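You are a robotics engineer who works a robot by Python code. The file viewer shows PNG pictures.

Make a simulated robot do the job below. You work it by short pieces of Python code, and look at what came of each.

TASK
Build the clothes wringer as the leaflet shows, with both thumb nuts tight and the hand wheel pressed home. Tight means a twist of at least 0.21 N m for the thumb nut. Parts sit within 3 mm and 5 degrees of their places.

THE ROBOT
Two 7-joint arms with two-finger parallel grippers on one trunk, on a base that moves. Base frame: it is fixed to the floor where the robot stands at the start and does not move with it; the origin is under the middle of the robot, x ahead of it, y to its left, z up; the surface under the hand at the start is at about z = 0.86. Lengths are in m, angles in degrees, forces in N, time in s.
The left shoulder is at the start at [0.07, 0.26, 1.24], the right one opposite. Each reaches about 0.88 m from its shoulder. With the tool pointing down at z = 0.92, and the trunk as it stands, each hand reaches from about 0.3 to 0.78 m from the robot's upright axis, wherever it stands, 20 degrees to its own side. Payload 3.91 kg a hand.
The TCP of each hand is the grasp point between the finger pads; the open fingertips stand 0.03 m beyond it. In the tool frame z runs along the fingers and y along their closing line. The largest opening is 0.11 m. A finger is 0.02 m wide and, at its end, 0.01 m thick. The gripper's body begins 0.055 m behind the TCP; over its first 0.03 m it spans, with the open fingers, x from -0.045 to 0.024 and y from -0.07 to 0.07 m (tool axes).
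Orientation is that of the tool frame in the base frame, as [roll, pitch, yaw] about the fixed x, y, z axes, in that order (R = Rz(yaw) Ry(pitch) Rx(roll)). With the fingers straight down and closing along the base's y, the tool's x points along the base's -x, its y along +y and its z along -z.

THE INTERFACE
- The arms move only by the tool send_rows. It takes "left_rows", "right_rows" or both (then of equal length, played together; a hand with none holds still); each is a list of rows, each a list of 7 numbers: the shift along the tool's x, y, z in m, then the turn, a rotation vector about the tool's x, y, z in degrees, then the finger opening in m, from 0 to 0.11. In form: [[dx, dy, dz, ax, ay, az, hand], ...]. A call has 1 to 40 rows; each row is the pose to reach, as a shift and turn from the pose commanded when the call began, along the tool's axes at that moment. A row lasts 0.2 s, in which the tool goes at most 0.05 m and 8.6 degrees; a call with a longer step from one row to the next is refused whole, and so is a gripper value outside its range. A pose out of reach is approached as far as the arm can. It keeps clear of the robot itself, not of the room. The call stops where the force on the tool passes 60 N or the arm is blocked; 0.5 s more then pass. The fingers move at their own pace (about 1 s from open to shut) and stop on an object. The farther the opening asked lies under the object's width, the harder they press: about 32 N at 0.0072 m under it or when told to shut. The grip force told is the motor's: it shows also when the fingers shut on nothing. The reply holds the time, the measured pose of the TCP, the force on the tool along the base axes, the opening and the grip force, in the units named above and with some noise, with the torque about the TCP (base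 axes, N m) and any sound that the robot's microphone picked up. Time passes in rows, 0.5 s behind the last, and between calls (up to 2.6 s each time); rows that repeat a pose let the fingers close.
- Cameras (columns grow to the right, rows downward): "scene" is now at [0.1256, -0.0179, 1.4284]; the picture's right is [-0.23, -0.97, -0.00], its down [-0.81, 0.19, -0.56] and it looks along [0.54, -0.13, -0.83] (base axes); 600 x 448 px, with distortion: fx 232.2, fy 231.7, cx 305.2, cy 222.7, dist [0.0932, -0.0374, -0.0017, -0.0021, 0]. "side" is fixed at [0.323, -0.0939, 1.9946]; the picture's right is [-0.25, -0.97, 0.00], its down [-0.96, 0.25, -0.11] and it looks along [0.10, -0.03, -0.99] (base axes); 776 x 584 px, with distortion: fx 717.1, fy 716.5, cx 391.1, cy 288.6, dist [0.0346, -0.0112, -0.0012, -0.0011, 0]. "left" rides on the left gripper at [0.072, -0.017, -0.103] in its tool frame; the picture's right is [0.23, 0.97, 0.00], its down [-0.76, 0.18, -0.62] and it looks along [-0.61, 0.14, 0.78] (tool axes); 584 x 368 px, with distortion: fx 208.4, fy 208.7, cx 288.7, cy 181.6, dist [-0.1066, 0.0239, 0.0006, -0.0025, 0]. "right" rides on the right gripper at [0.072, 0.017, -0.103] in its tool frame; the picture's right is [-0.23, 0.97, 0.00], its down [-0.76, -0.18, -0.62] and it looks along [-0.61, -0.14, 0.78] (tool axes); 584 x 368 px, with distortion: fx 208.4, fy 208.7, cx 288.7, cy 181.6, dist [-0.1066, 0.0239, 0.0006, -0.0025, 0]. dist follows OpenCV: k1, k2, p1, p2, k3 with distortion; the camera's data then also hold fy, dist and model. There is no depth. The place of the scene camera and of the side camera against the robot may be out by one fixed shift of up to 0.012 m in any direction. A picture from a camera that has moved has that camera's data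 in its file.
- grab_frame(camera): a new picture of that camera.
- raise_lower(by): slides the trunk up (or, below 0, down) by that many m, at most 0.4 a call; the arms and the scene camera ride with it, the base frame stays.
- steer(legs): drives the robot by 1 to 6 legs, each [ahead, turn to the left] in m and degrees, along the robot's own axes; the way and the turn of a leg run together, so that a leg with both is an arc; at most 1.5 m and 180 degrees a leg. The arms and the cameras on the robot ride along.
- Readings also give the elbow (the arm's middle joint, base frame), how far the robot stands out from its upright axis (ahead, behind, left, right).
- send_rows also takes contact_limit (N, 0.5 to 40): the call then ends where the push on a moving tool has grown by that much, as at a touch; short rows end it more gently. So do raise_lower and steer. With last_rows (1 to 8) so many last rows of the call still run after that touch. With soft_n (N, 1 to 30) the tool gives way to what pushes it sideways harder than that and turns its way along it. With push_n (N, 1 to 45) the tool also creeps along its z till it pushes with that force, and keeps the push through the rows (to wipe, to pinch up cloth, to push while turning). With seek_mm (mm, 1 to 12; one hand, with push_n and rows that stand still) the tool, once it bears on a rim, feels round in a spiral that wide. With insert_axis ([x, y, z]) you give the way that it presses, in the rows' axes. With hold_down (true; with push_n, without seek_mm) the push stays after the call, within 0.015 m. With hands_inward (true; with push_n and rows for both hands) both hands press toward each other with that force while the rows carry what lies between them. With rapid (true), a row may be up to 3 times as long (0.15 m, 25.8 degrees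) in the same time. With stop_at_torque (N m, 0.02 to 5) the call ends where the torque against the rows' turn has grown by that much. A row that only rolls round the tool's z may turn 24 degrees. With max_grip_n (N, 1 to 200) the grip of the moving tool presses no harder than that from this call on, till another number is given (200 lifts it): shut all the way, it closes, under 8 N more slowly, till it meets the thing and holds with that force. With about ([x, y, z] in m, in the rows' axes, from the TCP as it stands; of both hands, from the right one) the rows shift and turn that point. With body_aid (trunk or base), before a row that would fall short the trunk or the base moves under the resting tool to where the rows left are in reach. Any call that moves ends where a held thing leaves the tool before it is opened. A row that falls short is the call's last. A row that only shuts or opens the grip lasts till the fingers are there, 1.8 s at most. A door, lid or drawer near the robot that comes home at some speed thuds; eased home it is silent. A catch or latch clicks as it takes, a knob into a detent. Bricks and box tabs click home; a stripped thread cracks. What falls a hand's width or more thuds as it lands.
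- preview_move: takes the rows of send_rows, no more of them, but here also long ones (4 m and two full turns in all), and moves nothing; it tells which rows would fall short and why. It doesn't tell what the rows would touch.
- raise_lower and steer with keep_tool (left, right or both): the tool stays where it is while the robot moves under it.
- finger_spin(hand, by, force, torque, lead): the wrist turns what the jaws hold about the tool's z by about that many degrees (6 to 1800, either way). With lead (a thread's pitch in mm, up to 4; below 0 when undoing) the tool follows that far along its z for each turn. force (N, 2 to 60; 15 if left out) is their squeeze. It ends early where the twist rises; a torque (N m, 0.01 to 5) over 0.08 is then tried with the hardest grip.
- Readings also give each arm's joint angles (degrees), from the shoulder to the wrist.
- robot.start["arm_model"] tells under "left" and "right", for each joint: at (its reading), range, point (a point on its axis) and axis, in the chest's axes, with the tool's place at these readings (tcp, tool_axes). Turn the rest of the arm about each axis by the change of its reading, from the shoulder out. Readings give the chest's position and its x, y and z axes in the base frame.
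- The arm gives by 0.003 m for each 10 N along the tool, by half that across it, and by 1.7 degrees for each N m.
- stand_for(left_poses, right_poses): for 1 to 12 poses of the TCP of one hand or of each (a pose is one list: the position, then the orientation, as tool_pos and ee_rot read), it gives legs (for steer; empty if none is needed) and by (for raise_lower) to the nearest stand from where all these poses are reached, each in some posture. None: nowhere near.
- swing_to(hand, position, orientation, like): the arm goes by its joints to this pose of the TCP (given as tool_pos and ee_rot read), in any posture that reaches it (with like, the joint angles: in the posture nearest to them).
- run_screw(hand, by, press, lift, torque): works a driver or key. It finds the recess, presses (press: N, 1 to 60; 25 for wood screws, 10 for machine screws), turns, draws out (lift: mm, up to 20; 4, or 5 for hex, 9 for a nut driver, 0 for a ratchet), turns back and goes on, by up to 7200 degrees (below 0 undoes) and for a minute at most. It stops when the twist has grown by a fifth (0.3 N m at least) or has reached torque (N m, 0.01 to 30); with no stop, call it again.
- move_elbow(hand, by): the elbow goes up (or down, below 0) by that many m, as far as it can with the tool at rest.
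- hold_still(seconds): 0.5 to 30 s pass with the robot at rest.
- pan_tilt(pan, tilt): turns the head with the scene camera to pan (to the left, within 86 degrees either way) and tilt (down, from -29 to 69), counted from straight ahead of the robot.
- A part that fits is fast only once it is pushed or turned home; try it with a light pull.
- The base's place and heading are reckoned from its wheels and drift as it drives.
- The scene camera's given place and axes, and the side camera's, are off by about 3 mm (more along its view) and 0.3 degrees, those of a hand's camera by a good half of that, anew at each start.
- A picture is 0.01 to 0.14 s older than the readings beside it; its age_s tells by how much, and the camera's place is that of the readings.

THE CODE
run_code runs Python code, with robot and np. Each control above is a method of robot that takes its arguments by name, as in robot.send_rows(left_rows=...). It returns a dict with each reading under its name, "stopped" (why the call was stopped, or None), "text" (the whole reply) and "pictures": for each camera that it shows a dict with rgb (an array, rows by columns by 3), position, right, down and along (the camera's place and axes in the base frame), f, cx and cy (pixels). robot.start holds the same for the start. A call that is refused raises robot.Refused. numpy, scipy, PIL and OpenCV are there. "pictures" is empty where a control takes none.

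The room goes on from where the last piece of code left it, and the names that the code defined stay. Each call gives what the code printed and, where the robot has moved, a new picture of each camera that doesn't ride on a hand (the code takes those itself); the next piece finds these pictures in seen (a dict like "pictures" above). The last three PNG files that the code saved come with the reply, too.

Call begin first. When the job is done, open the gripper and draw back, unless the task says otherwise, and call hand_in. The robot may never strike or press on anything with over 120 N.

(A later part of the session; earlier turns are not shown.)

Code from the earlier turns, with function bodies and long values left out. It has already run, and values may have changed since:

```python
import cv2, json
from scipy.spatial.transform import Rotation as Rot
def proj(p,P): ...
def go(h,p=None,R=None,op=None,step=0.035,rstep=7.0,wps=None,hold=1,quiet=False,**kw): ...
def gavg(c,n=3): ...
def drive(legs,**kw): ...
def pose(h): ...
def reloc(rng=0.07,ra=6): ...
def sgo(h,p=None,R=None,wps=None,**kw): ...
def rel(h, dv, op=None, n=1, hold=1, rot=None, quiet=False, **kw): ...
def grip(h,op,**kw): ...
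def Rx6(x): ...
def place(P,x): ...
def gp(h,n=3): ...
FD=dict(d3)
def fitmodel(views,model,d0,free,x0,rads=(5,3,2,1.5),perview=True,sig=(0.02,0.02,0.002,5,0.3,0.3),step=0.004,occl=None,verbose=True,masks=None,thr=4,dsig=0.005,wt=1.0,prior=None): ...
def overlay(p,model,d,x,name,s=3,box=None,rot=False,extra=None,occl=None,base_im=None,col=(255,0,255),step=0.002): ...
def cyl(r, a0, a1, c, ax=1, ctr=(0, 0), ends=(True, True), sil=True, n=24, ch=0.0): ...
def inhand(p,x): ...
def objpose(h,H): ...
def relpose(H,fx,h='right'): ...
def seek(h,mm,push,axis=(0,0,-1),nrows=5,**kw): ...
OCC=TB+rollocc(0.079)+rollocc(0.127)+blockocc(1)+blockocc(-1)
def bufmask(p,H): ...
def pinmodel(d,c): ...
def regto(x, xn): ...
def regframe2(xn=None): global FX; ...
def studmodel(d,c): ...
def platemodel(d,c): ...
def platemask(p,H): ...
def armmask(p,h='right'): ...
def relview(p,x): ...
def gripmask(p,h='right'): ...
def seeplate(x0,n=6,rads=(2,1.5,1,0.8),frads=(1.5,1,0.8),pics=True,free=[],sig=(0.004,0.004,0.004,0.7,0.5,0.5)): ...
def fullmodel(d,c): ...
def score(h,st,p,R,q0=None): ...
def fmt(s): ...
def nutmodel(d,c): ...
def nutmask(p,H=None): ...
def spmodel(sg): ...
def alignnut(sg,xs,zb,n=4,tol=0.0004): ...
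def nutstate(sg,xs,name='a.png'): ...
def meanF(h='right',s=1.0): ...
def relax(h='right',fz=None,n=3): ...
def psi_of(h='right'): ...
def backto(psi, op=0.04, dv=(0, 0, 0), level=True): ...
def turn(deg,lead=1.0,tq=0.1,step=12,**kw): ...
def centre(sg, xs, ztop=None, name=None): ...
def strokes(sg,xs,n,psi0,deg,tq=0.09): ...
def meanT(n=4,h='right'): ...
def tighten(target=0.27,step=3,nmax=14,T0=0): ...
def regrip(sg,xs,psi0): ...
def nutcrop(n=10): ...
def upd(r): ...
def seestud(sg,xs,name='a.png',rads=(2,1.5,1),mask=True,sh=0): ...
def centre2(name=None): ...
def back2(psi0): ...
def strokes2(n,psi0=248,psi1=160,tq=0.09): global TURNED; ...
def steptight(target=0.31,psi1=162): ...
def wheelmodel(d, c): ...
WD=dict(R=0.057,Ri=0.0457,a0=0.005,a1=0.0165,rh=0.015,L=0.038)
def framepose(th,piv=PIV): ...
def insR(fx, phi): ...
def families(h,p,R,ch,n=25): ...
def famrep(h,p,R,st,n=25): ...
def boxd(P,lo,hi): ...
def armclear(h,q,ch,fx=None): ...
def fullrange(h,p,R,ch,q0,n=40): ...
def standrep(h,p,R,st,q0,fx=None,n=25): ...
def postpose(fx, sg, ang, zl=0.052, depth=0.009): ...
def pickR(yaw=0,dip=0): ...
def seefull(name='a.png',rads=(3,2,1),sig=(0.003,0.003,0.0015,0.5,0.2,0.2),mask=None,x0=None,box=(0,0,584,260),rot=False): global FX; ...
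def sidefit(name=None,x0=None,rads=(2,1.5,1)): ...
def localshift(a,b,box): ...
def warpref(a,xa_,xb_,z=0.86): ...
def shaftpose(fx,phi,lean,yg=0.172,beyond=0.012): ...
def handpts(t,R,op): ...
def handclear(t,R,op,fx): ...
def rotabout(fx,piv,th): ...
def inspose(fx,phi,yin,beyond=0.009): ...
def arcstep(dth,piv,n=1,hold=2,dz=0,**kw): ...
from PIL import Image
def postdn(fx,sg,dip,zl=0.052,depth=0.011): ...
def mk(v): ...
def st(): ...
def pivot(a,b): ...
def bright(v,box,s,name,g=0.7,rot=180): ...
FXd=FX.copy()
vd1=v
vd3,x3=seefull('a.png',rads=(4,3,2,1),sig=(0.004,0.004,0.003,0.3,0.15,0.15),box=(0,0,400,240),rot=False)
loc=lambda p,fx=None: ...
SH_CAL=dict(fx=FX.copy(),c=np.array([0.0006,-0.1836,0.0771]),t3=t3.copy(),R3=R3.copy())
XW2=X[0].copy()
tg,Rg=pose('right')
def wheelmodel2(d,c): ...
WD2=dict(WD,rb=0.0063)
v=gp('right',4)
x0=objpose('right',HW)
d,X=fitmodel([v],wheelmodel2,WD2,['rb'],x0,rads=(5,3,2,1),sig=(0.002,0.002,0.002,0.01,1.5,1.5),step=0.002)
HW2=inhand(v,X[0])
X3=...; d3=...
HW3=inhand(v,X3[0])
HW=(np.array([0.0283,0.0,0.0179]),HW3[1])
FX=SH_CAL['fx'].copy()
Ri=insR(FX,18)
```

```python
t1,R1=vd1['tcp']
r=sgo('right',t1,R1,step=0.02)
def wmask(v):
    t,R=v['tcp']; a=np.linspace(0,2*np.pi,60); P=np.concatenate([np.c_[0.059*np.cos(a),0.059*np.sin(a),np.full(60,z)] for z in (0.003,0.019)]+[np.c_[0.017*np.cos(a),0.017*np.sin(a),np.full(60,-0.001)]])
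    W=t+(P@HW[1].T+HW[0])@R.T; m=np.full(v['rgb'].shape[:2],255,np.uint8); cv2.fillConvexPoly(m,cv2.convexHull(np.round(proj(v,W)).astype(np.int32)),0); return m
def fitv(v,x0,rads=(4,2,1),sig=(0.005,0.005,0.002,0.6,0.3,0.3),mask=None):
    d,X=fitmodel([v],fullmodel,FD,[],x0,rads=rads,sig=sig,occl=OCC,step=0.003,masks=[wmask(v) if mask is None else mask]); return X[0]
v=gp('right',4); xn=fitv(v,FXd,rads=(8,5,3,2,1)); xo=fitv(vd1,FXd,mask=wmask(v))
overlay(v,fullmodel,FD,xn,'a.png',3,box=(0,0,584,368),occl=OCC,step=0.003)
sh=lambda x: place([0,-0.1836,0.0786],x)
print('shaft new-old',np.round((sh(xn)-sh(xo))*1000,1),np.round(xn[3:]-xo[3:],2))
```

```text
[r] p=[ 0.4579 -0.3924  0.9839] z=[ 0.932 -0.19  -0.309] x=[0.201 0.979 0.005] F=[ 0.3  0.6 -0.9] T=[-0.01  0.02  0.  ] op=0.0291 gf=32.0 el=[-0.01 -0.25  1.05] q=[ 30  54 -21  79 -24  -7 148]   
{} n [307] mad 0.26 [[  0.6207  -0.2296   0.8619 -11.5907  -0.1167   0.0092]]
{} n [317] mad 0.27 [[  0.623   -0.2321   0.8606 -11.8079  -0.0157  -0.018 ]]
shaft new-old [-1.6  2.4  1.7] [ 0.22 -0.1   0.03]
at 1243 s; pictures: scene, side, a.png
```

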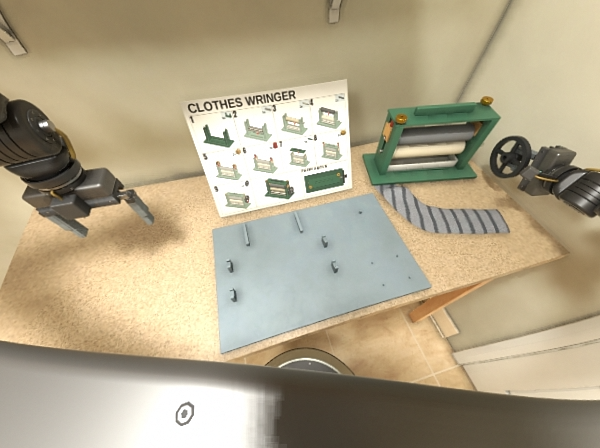

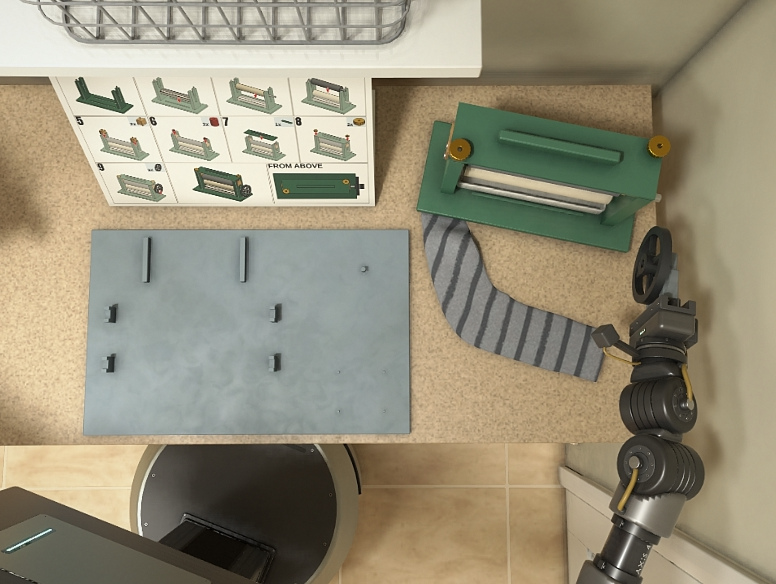

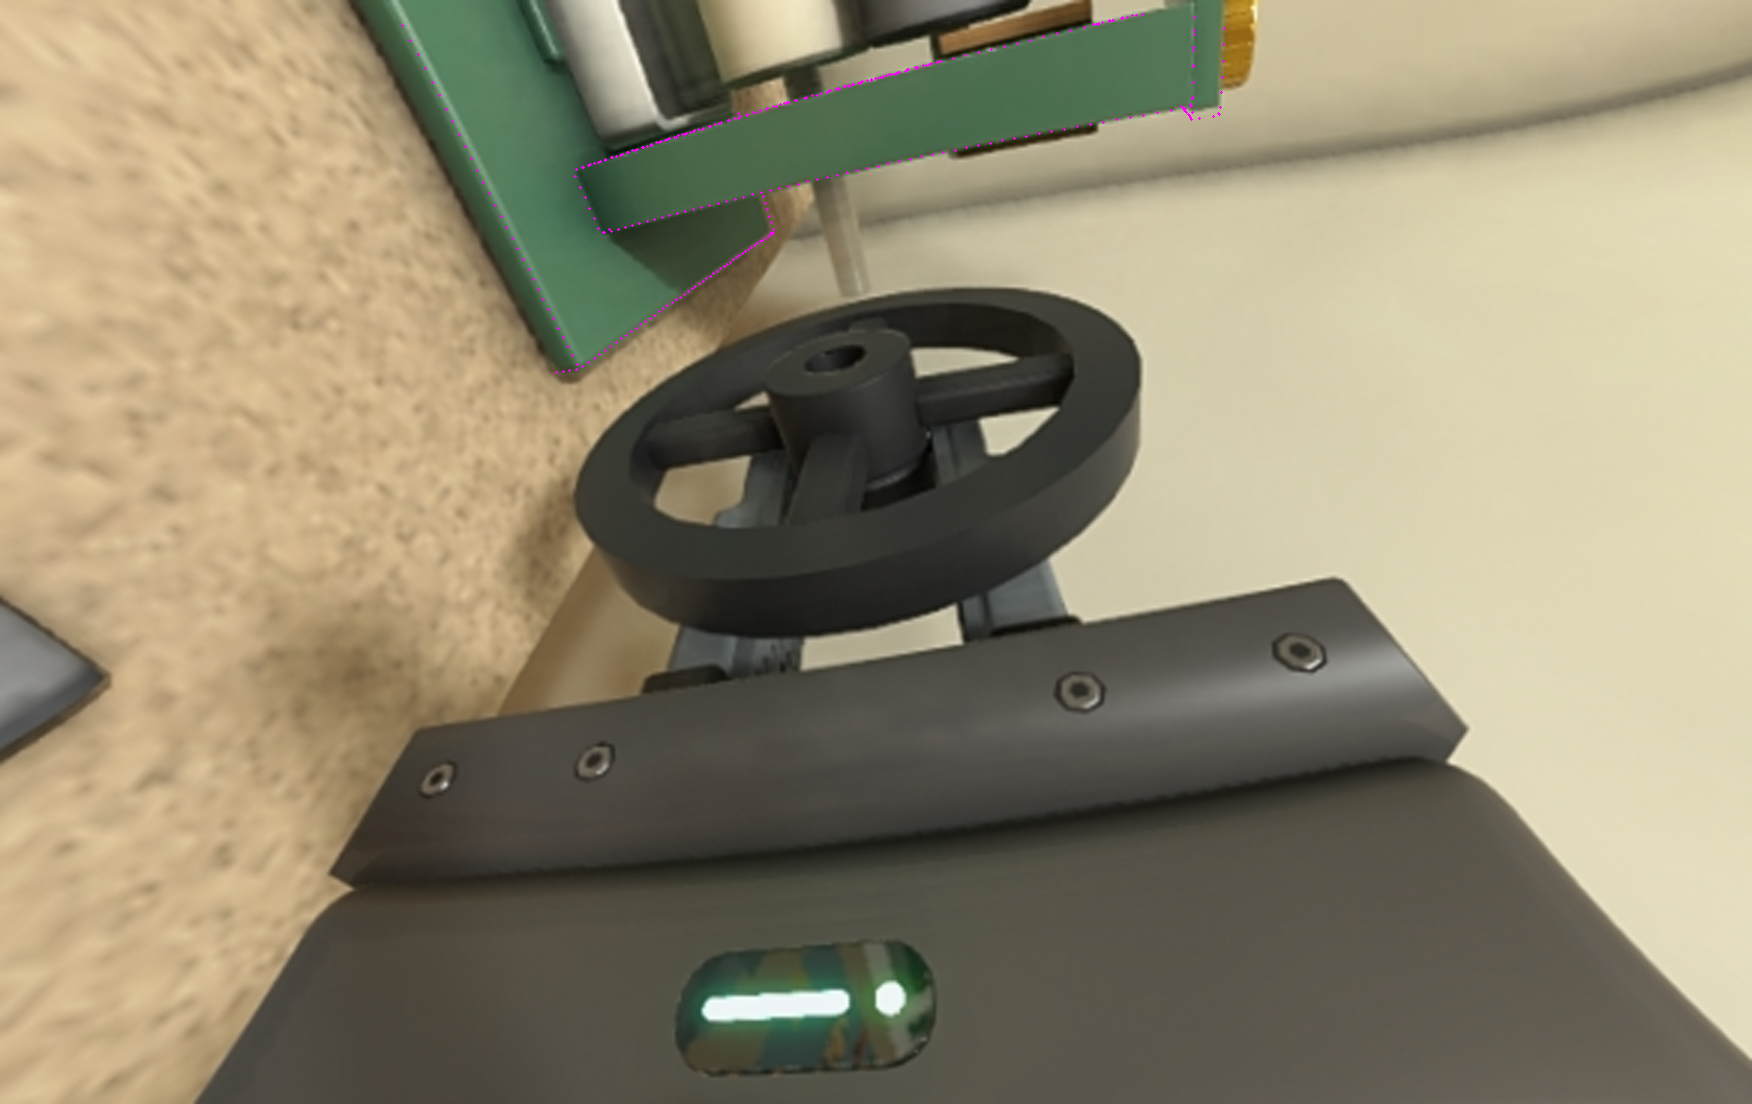

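```python
off=sh(xn)-sh(xo)
SH=place(SH_CAL['c'],SH_CAL['fx'])+off
FX=SH_CAL['fx'].copy(); FX[:3]+=off; FX[3]=-11.55
ax=Rx6(FX)[:,1]; Ri=insR(FX,18)
def tcp_for(gap): return SH-gap*ax-Ri@HW[0]
t=tcp_for(0.0035); print(t,handclear(t,Ri,0.03,FX))
r=go('right',t-0.08*Ri[:,2],Ri,step=0.008,contact_limit=3)
r=go('right',t-0.03*Ri[:,2],Ri,step=0.006,contact_limit=3)
v=gp('right',4); bright(v,(100,0,450,230),4,'a.png',0.8,0)
def hubrel():
    t,R=pose('right'); return np.round(Ri.T@(t+R@HW[0]-SH)*1000,1), np.round(np.degrees(Rot.from_matrix(Ri.T@R).as_rotvec()),2)
print(hubrel())
```

```text
[ 0.5589 -0.4372  0.948 ] {'finger': (0.036, 0.049, 0.055), 'tip': (0.033, 0.05, 0.054), 'body': (0.013, 0.033, 0.038), 'body2': (0.014, 0.049, 0.057), 'cam': (0.102, 0.036, 0.105)}
[r] p=[ 0.4851 -0.4218  0.9732] z=[ 0.934 -0.195 -0.301] x=[ 0.203  0.979 -0.005] F=[ 0.   0.6 -1.4] T=[ 0.01 -0.01  0.02] op=0.0291 gf=32.3 el=[ 0.04 -0.25  1.06] q=[ 38  49 -24  65 -26  -1 141] {'wall': 0.034}  
[r] p=[ 0.5299 -0.431   0.955 ] z=[ 0.931 -0.194 -0.309] x=[ 0.201  0.979 -0.007] F=[ 0.9 -0.1 -0.8] T=[-0.01 -0.   -0.01] op=0.0291 gf=32.0 el=[ 0.1  -0.23  1.07] q=[ 48  42 -29  48 -26   3 134] {'wall': 0.024, 'table': 0.04}  
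(array([ -3.3,  -2.7, -30.2]), array([ 0.  , -0.19, -0.36]))
at 1247 s; pictures: scene, side, a.png
```

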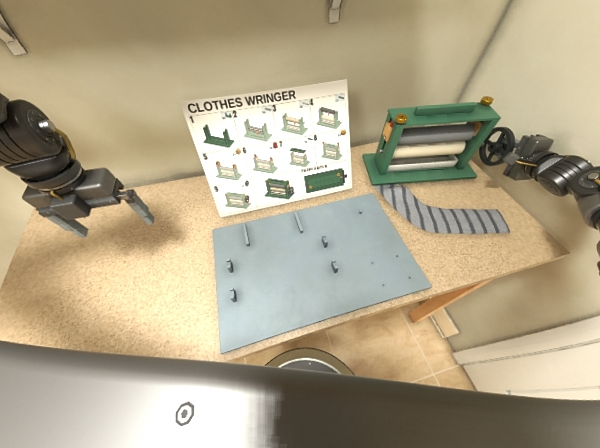

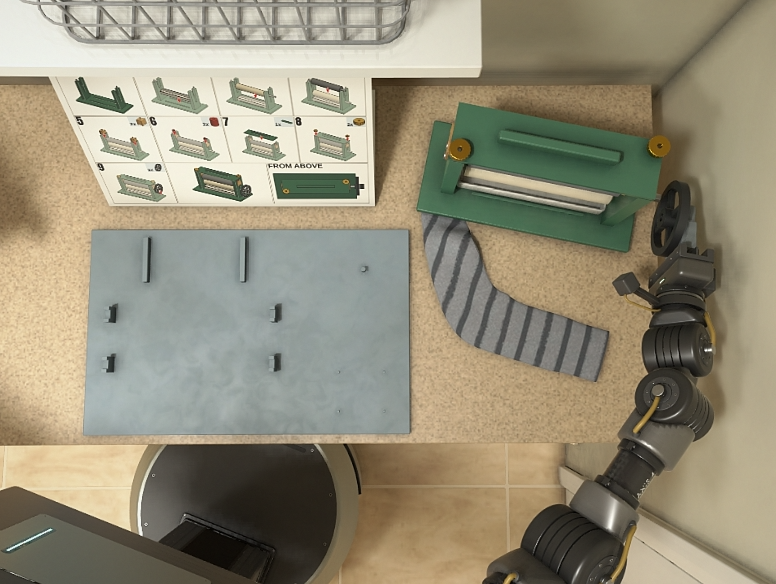

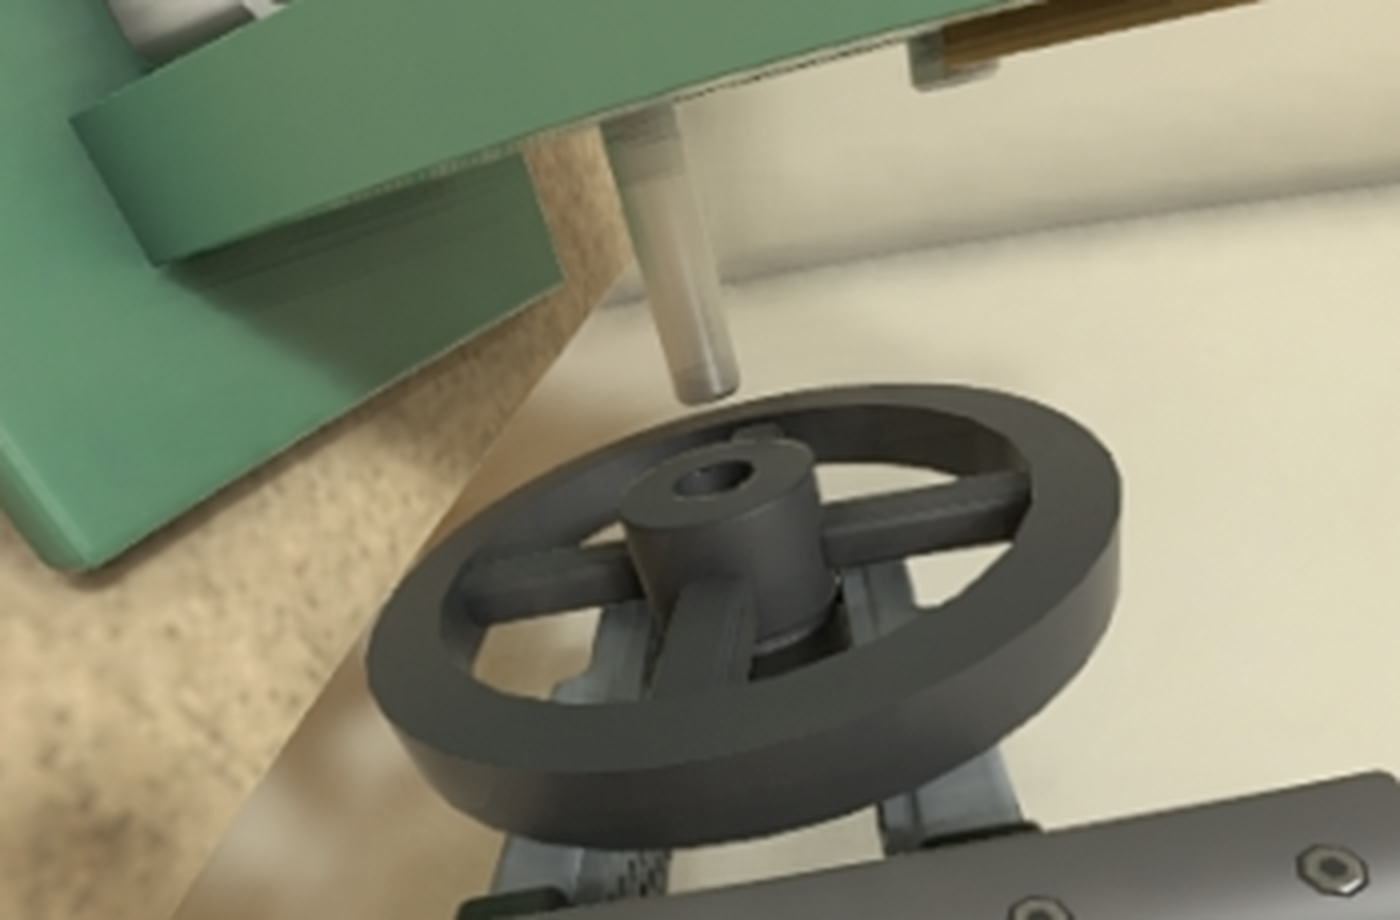

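```python
r=go('right',t,Ri,step=0.005,contact_limit=3,hold=2); print(hubrel())
for i in range(2):
    e,_=hubrel(); dv=Ri@((np.array([-3.0,0,0])-e)/1000)
    if np.linalg.norm(dv)<0.0005: break
    rel('right',dv,hold=2,quiet=True); print(hubrel())
v=gp('right',5)
def drawpts(v,Ps,box,s,name,g=0.8):
    im=Image.fromarray(v['rgb'].astype(np.uint8)).crop(box); im=im.resize((im.width*s,im.height*s),Image.BICUBIC)
    a=(255*(np.asarray(im).astype(float)/255)**g).astype(np.uint8).copy()
    for P,col in Ps:
        for u in proj(v,P): cv2.circle(a,(int(round((u[0]-box[0]+0.5)*s-0.5)),int(round((u[1]-box[1]+0.5)*s-0.5))),1,col,-1)
    Image.fromarray(a).save(name)
aa=np.linspace(0,2*np.pi,24,endpoint=False)
def circ(c,R,r): return c+r*(np.outer(np.cos(aa),R[:,1])+np.outer(np.sin(aa),R[:,2]))
def showfit(v,name):
    t_,R_=v['tcp']
    drawpts(v,[(np.r_[circ(SH,Ri,0.006),circ(SH+0.02*ax,Ri,0.006)],(255,0,255)),(np.r_[circ(t_+R_@HW[0],R_,0.0063),circ(t_+R_@HW[0],R_,0.015)],(0,255,0))],(230,60,330,160),10,name)
showfit(v,'a.png')
```

```text
[r] p=[ 0.558  -0.4388  0.9498] z=[ 0.931 -0.19  -0.311] x=[0.201 0.979 0.005] F=[-0.  -0.3 -1. ] T=[-0.02  0.    0.  ] op=0.0291 gf=31.8 el=[ 0.15 -0.21  1.09] q=[ 57  36 -34  30 -27  10 130] {'wall': 0.017, 'table': 0.032}  
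(array([-5.3,  1.7, -1. ]), array([0.1 , 0.02, 0.31]))
(array([-2.1,  1. ,  0.5]), array([0.1 , 0.02, 0.31]))
(array([-3.3, -1. ,  0.8]), array([0.1 , 0.02, 0.31]))
at 1251 s; pictures: scene, side, a.png
```

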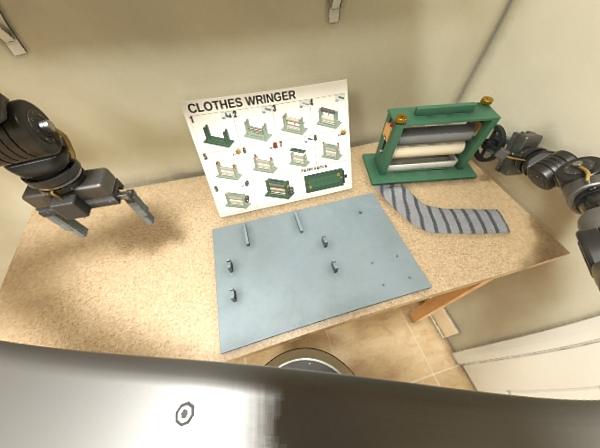

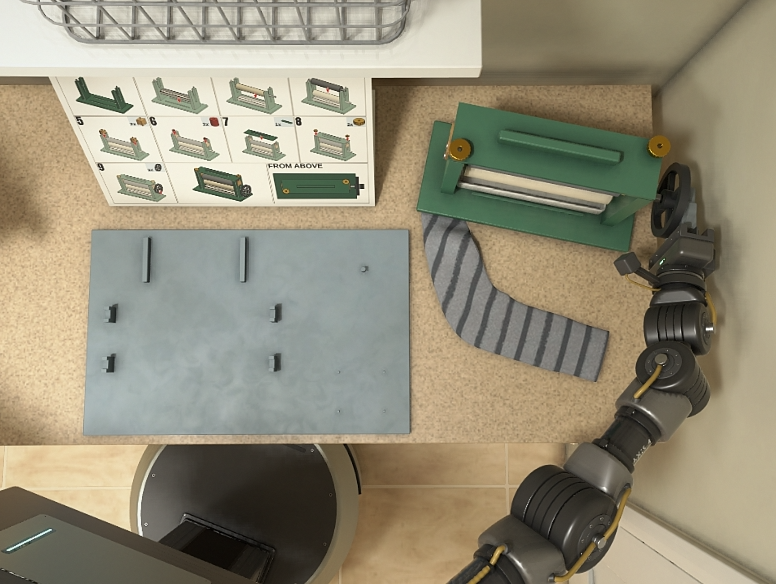

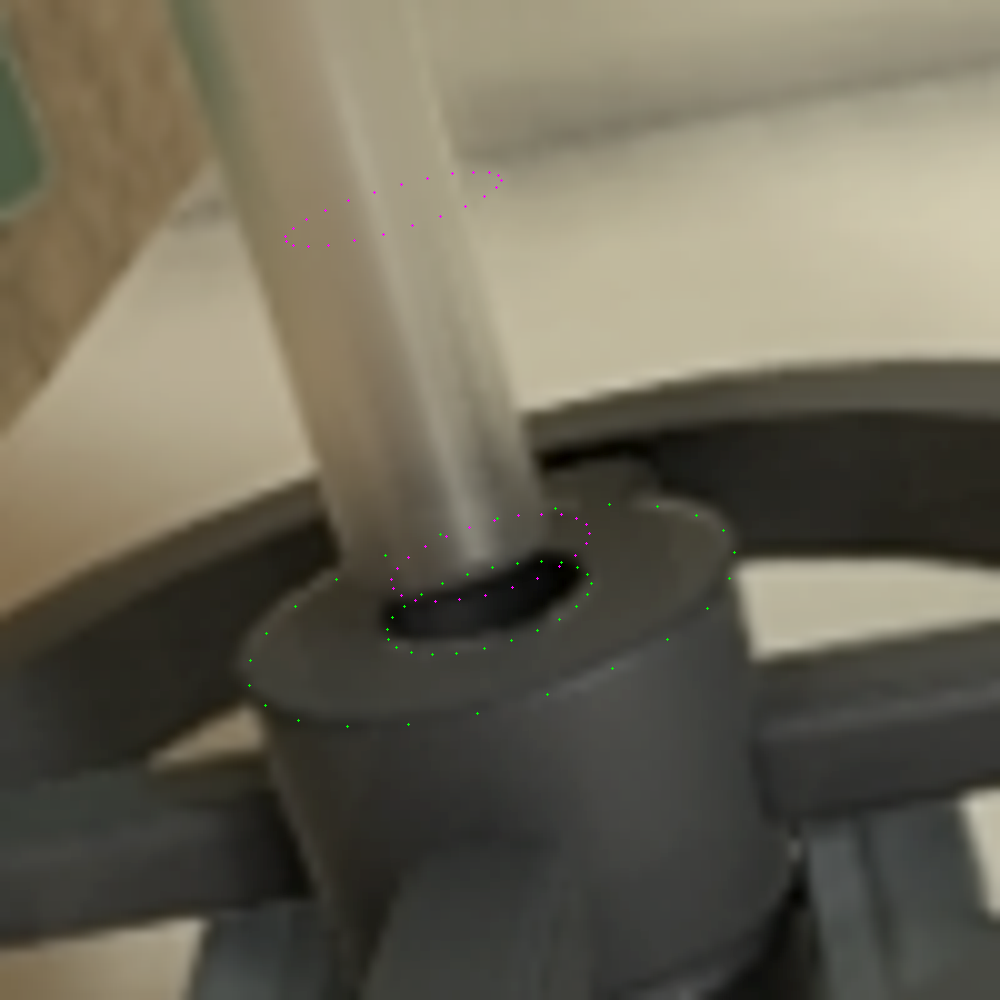

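```python
SH=SH+Ri@np.array([0,-0.0022,0])
e,_=hubrel(); print(e)
rel('right',Ri@((np.array([-2.5,0,0])-e)/1000)*0.8,hold=2,quiet=True); print(hubrel())
F0=meanF(); print(np.round(Ri.T@F0,1))
r=rel('right',0.010*ax,n=12,hold=1,contact_limit=4); print(hubrel()); print(np.round(Ri.T@(meanF()-F0),1))
v=gp('right',5); showfit(v,'a.png')
```

```text
[-3.3  1.2  0.8]
(array([-3.5,  0. ,  0.1]), array([0.1 , 0.02, 0.31]))
[ 0.1 -0.9  0.3]
[r] p=[ 0.559  -0.4338  0.9457] z=[ 0.931 -0.196 -0.307] x=[0.207 0.978 0.003] F=[-0.4 -0.1 -1.6] T=[-0.03  0.    0.02] op=0.0291 gf=32.2 el=[ 0.15 -0.22  1.08] q=[ 55  37 -33  33 -26   9 130] {'wall': 0.022, 'table': 0.029} STOP:stopped in row 5 (right hand): the force on the tool changed by as much as was asked; the commanded pose now l 
(array([-0.3, -0. ,  0.3]), array([-0.1 , -0.29,  0.3 ]))
[-1.7  0.2 -0.3]
at 1255 s; pictures: scene, side, a.png
```

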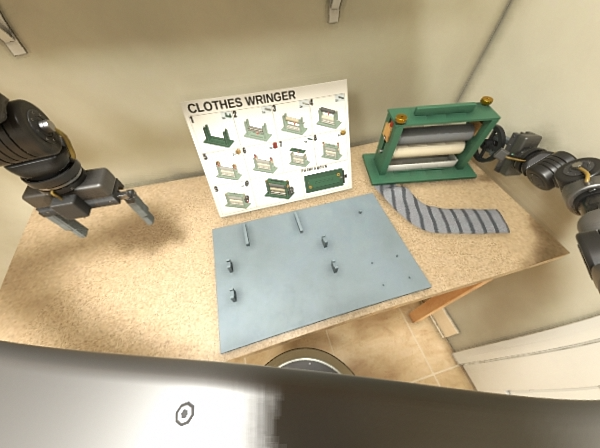

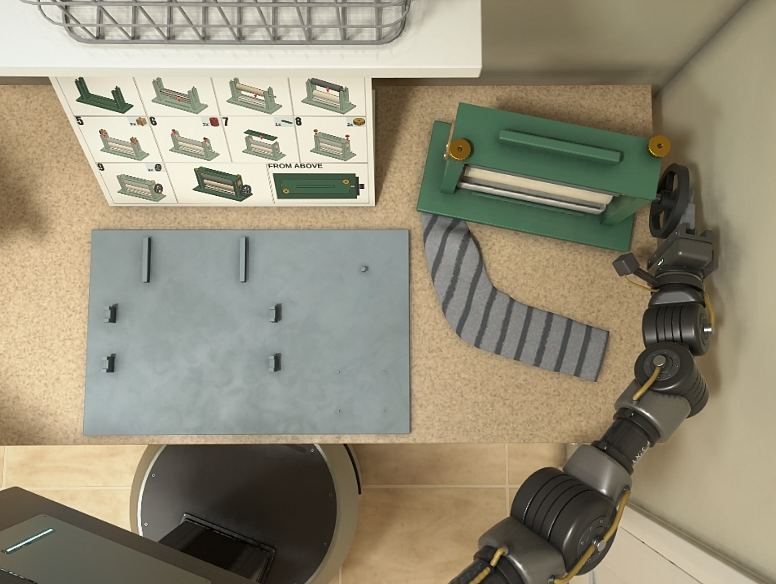

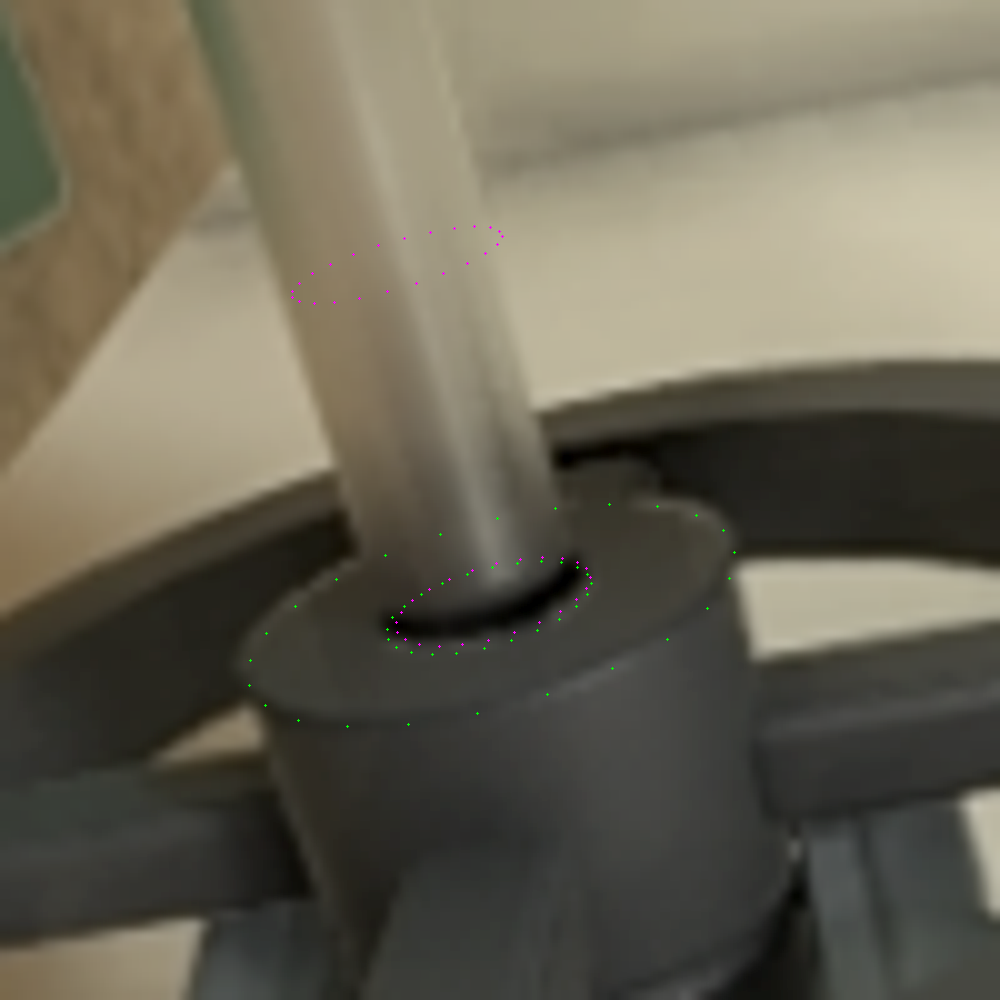

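```python
rel('right',-0.0012*ax+Ri@np.array([0,-0.0007,0.0012]),hold=1,quiet=True); print(hubrel())
r=seek('right',4,12,axis=ax); print(r['text'][:900]); print(hubrel()); print(np.round(Ri.T@(meanF()-F0),1))
v=gp('right',5); showfit(v,'a.png')
```

```text
(array([-1.9,  0. ,  1.1]), array([-0.  ,  0.09,  0.5 ]))
   >> the right tool went since the first touch: [0.0053, 0.0009, 0.0048]
[r] p=[ 0.5634 -0.4322  0.9511] z=[ 0.929 -0.218 -0.299] x=[ 0.227  0.974 -0.005] F=[-4.9 -7.6  3.9] T=[ 0.09 -0.02  0.02] op=0.0291 gf=32.2 el=[ 0.15 -0.21  1.08] q=[ 54  36 -29  34 -26   6 128] {'wall': 0.026, 'table': 0.032}  the right tool went since the first touch: [0.0053, 0.0009, 0.0048]
time_s: 1272.9
left_tool_pos: [0.6056, 0.4482, 1.0381]
left_ee_rot: [-179.8, -0.1, -16.2]
left_force: [-0.4, -0.3, -0.6]
left_mean force: [-0.06, -0.01, 0.05]
left_ft_torque: [0.0, -0.02, 0.01]
left_opening: 0.11
left_gripper_force: 0.1
left_joint angles: [135.0, 64.2, -135.2, 132.0, -75.8, 11.1, -8.0]
left_elbow: [0.5838, 0.6777, 1.3566]
right_tool_pos: [0.4003, -0.5679, 0.9511]
right_ee_rot: [107.4, 0.3, 62.0]
right_force: [-6.7, -6.1, 3.9]
right_mean force: [-3.71, -7.04, -0.86]
right_ft_torque: [0.08, -0.04, 0.02]
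right_opening: 0.0291
right_gripper_force: 32.2
right_joint angles: [54.2, 35.8, -29.0, 34.5, -25.6, 5.7, 127.6]
right_elbow: [0.0548, -0.2505, 1.0772]
right joints allow a turn about the tool's z of: [250.0, -360.0]
the right tool went since the first touch: [0.0053, 0.0009, 0.0048]
trunk travel left (down, up): [-0.75, 0.19]
robot x, y, heading: [0.0577, 0.3294, -36.6]
st
(array([1.8, 6.5, 3.1]), array([-0.6 , -1.59,  0.19]))
[-8.   3.4 -4.2]
at 1274 s; pictures: scene, side, a.png
```

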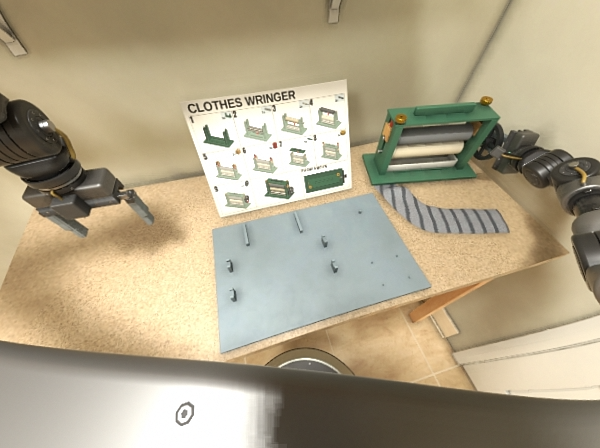

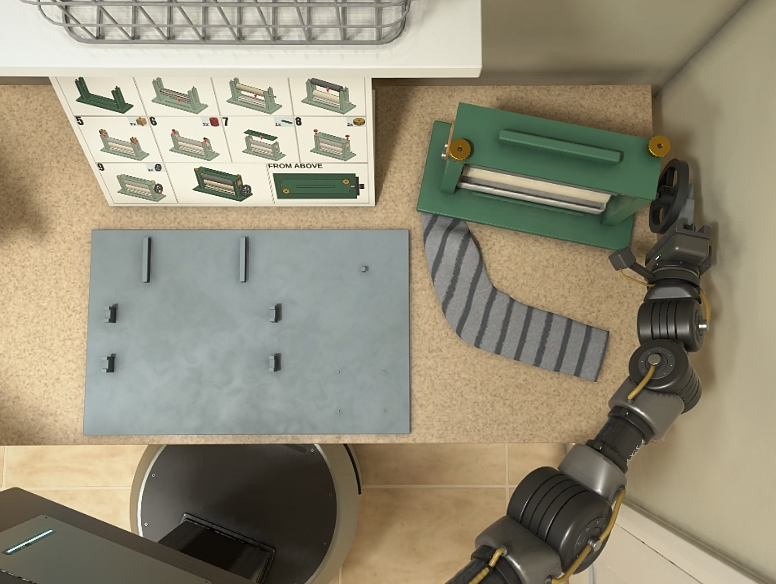

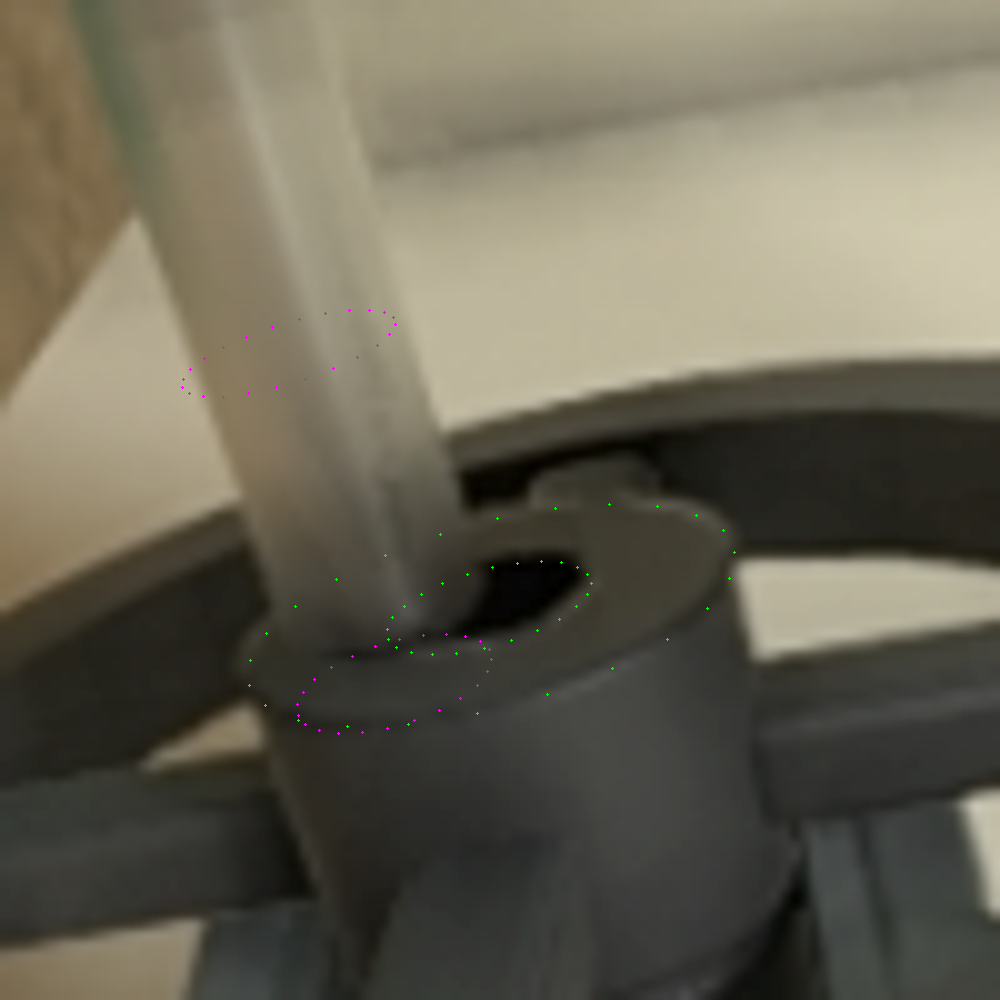

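```python
print(r['text'][900:])
p,R=pose('right')
rel('right',-0.006*ax,n=2,hold=1,quiet=True); print(hubrel(),np.round(Ri.T@(meanF()-F0),1))
r=go('right',tcp_for(0.003),Ri,step=0.003,hold=2); print(hubrel())
v=gp('right',6); showfit(v,'a.png'); vfree=v
im=Image.new('RGB',(1600,800))
a=Image.fromarray(vd3['rgb'].astype(np.uint8)).crop((255,80,305,130)).resize((800,800),Image.BICUBIC); im.paste(a,(0,0))
a=Image.fromarray(v['rgb'].astype(np.uint8)).crop((252,90,302,140)).resize((800,800),Image.BICUBIC); a=Image.fromarray((255*(np.asarray(a)/255.)**0.6).astype(np.uint8)); im.paste(a,(800,0)); im.save('b.png')
s=gavg('side',6); Image.fromarray(s['rgb'].astype(np.uint8)).crop((630,160,710,240)).resize((960,960),Image.BICUBIC).save('c.png')
```

```text
ands out: [0.846, 0.284, 0.669, 0.611]
chest position: [0.0565, 0.3296, 1.2408]
chest axes: [[0.8049, -0.5934, 0.0008], [0.5934, 0.8049, 0.0009], [-0.0012, -0.0003, 1.0]]
head pan, tilt: [5.1, 55.0]
stops so far: 1
(array([2.5, 3.6, 8.2]), array([-0.29, -1.36, -0.09])) [-2.3 -0.5 -0.9]
[r] p=[ 0.5575 -0.4368  0.9458] z=[ 0.933 -0.195 -0.304] x=[0.205 0.979 0.002] F=[-0.7  0.2 -1.8] T=[ 0.    0.   -0.02] op=0.0291 gf=31.9 el=[ 0.15 -0.22  1.09] q=[ 56  36 -30  31 -28   9 127] {'wall': 0.019, 'table': 0.028}  
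(array([-3.5, -0.2, -0.5]), array([-0.3 , -0.23,  0.18]))
at 1277 s; pictures: scene, side, a.png, b.png, c.png
```

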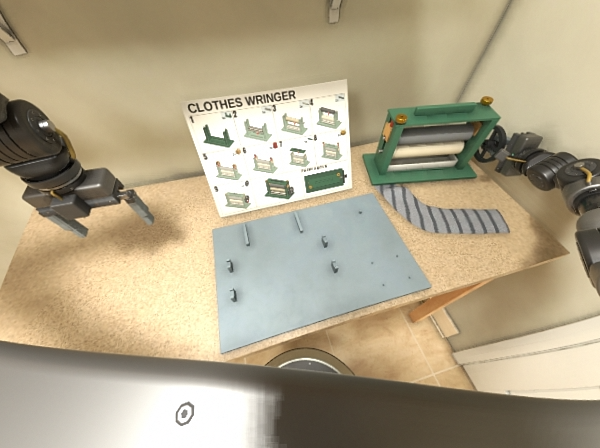

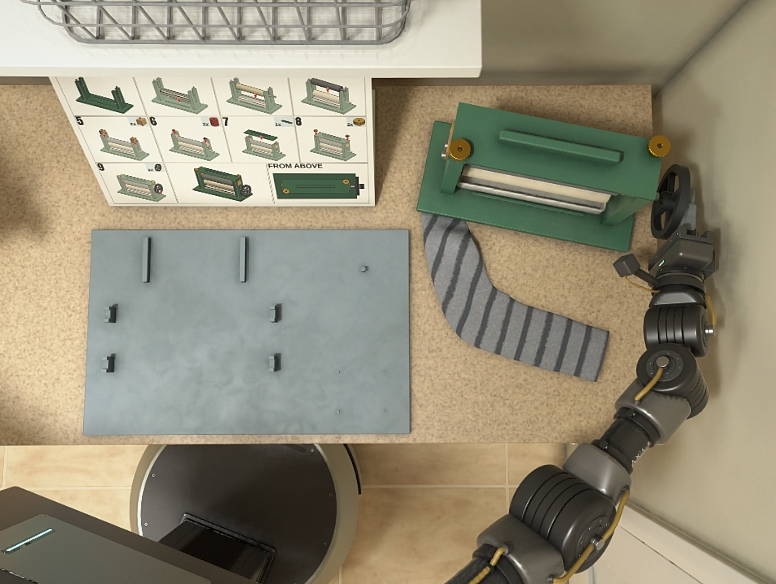

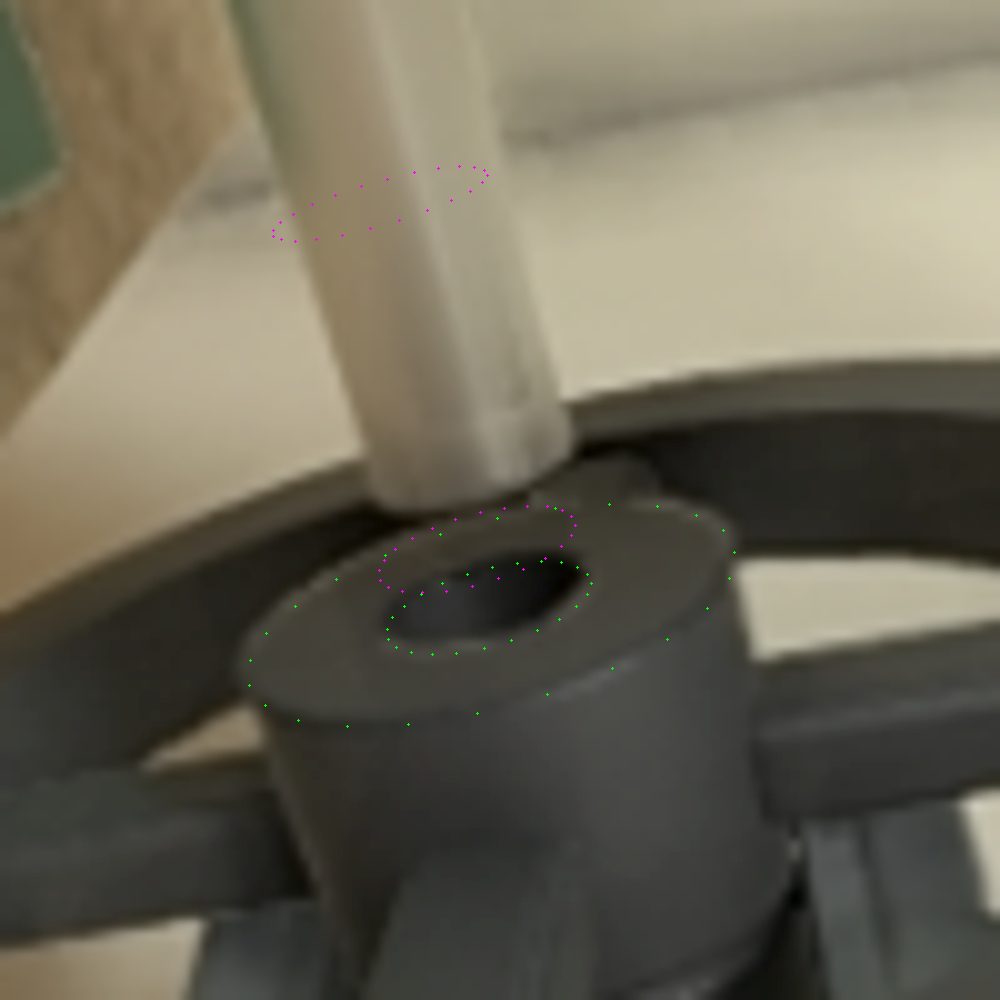

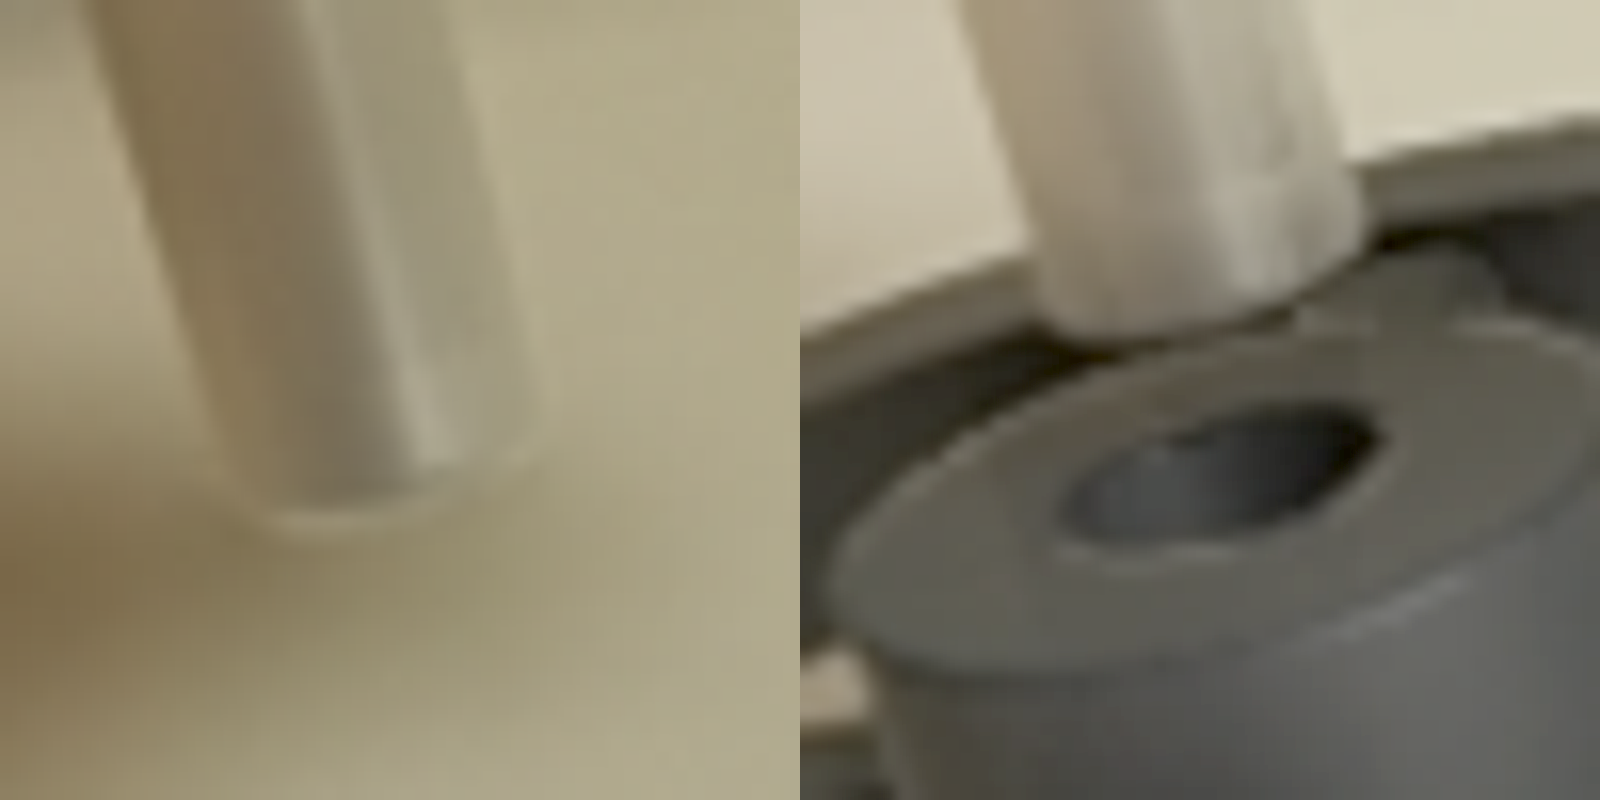

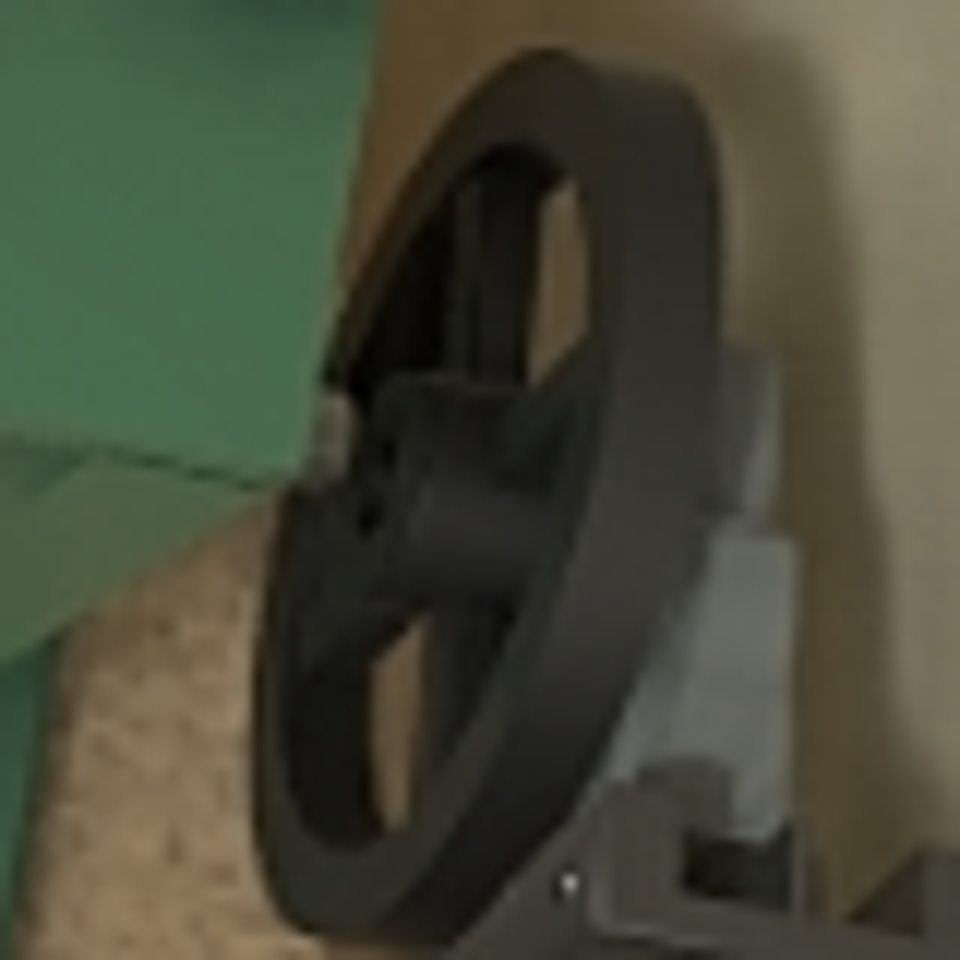

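```python
def shaftmodel(d,c):
    # along y, origin at the end, running to +y
    E=cyl(0.006,0.0,d['ls'],c,ax=1,ends=(True,False),n=20)
    return E,[([-0.004,0.0005,-0.004],[0.004,d['ls'],0.004])]
xw=objpose('right',HW)
Rw=pose('right')[1]@HW[1]
# side camera: find the wheel to learn the camera's offset here
dw,Xs=fitmodel([s],wheelmodel,dict(WD,a0=0.0055,a1=0.0176,rh=0.0152),[],xw,rads=(4,3,2,1),sig=(0.006,0.006,0.001,0.2,0.2,0.2),step=0.003,thr=2)
bias=Xs[0][:3]-xw[:3]; print('side bias',np.round(bias*1000,1))
hub=xw[:3]
def sidedraw(s,dz,dy,dx,name):
    c=hub+bias; e=c+Ri@np.array([dx,dy,dz])
    drawpts(s,[(np.r_[circ(c,Ri,0.015),circ(c,Ri,0.006),circ(c-0.0055*ax,Ri,0.057),circ(c-0.0055*ax,Ri,0.0457),circ(c-0.017*ax,Ri,0.015)],(0,255,0)),(np.r_[circ(e,Ri,0.006),circ(e+0.006*ax,Ri,0.006)],(255,0,255))],(640,175,690,225),20,name,0.55)
sidedraw(s,0.0,0.0,0.008,'a.png'); sidedraw(s,0.004,0.001,0.008,'b.png')
```

```text
{} n [174] mad 0.2 [[   0.5832   -0.4146    0.9402 -101.3474   72.2083   89.5945]]
side bias [ 3.2 -2.1 -0.2]
at 1277 s; pictures: a.png, b.png
```

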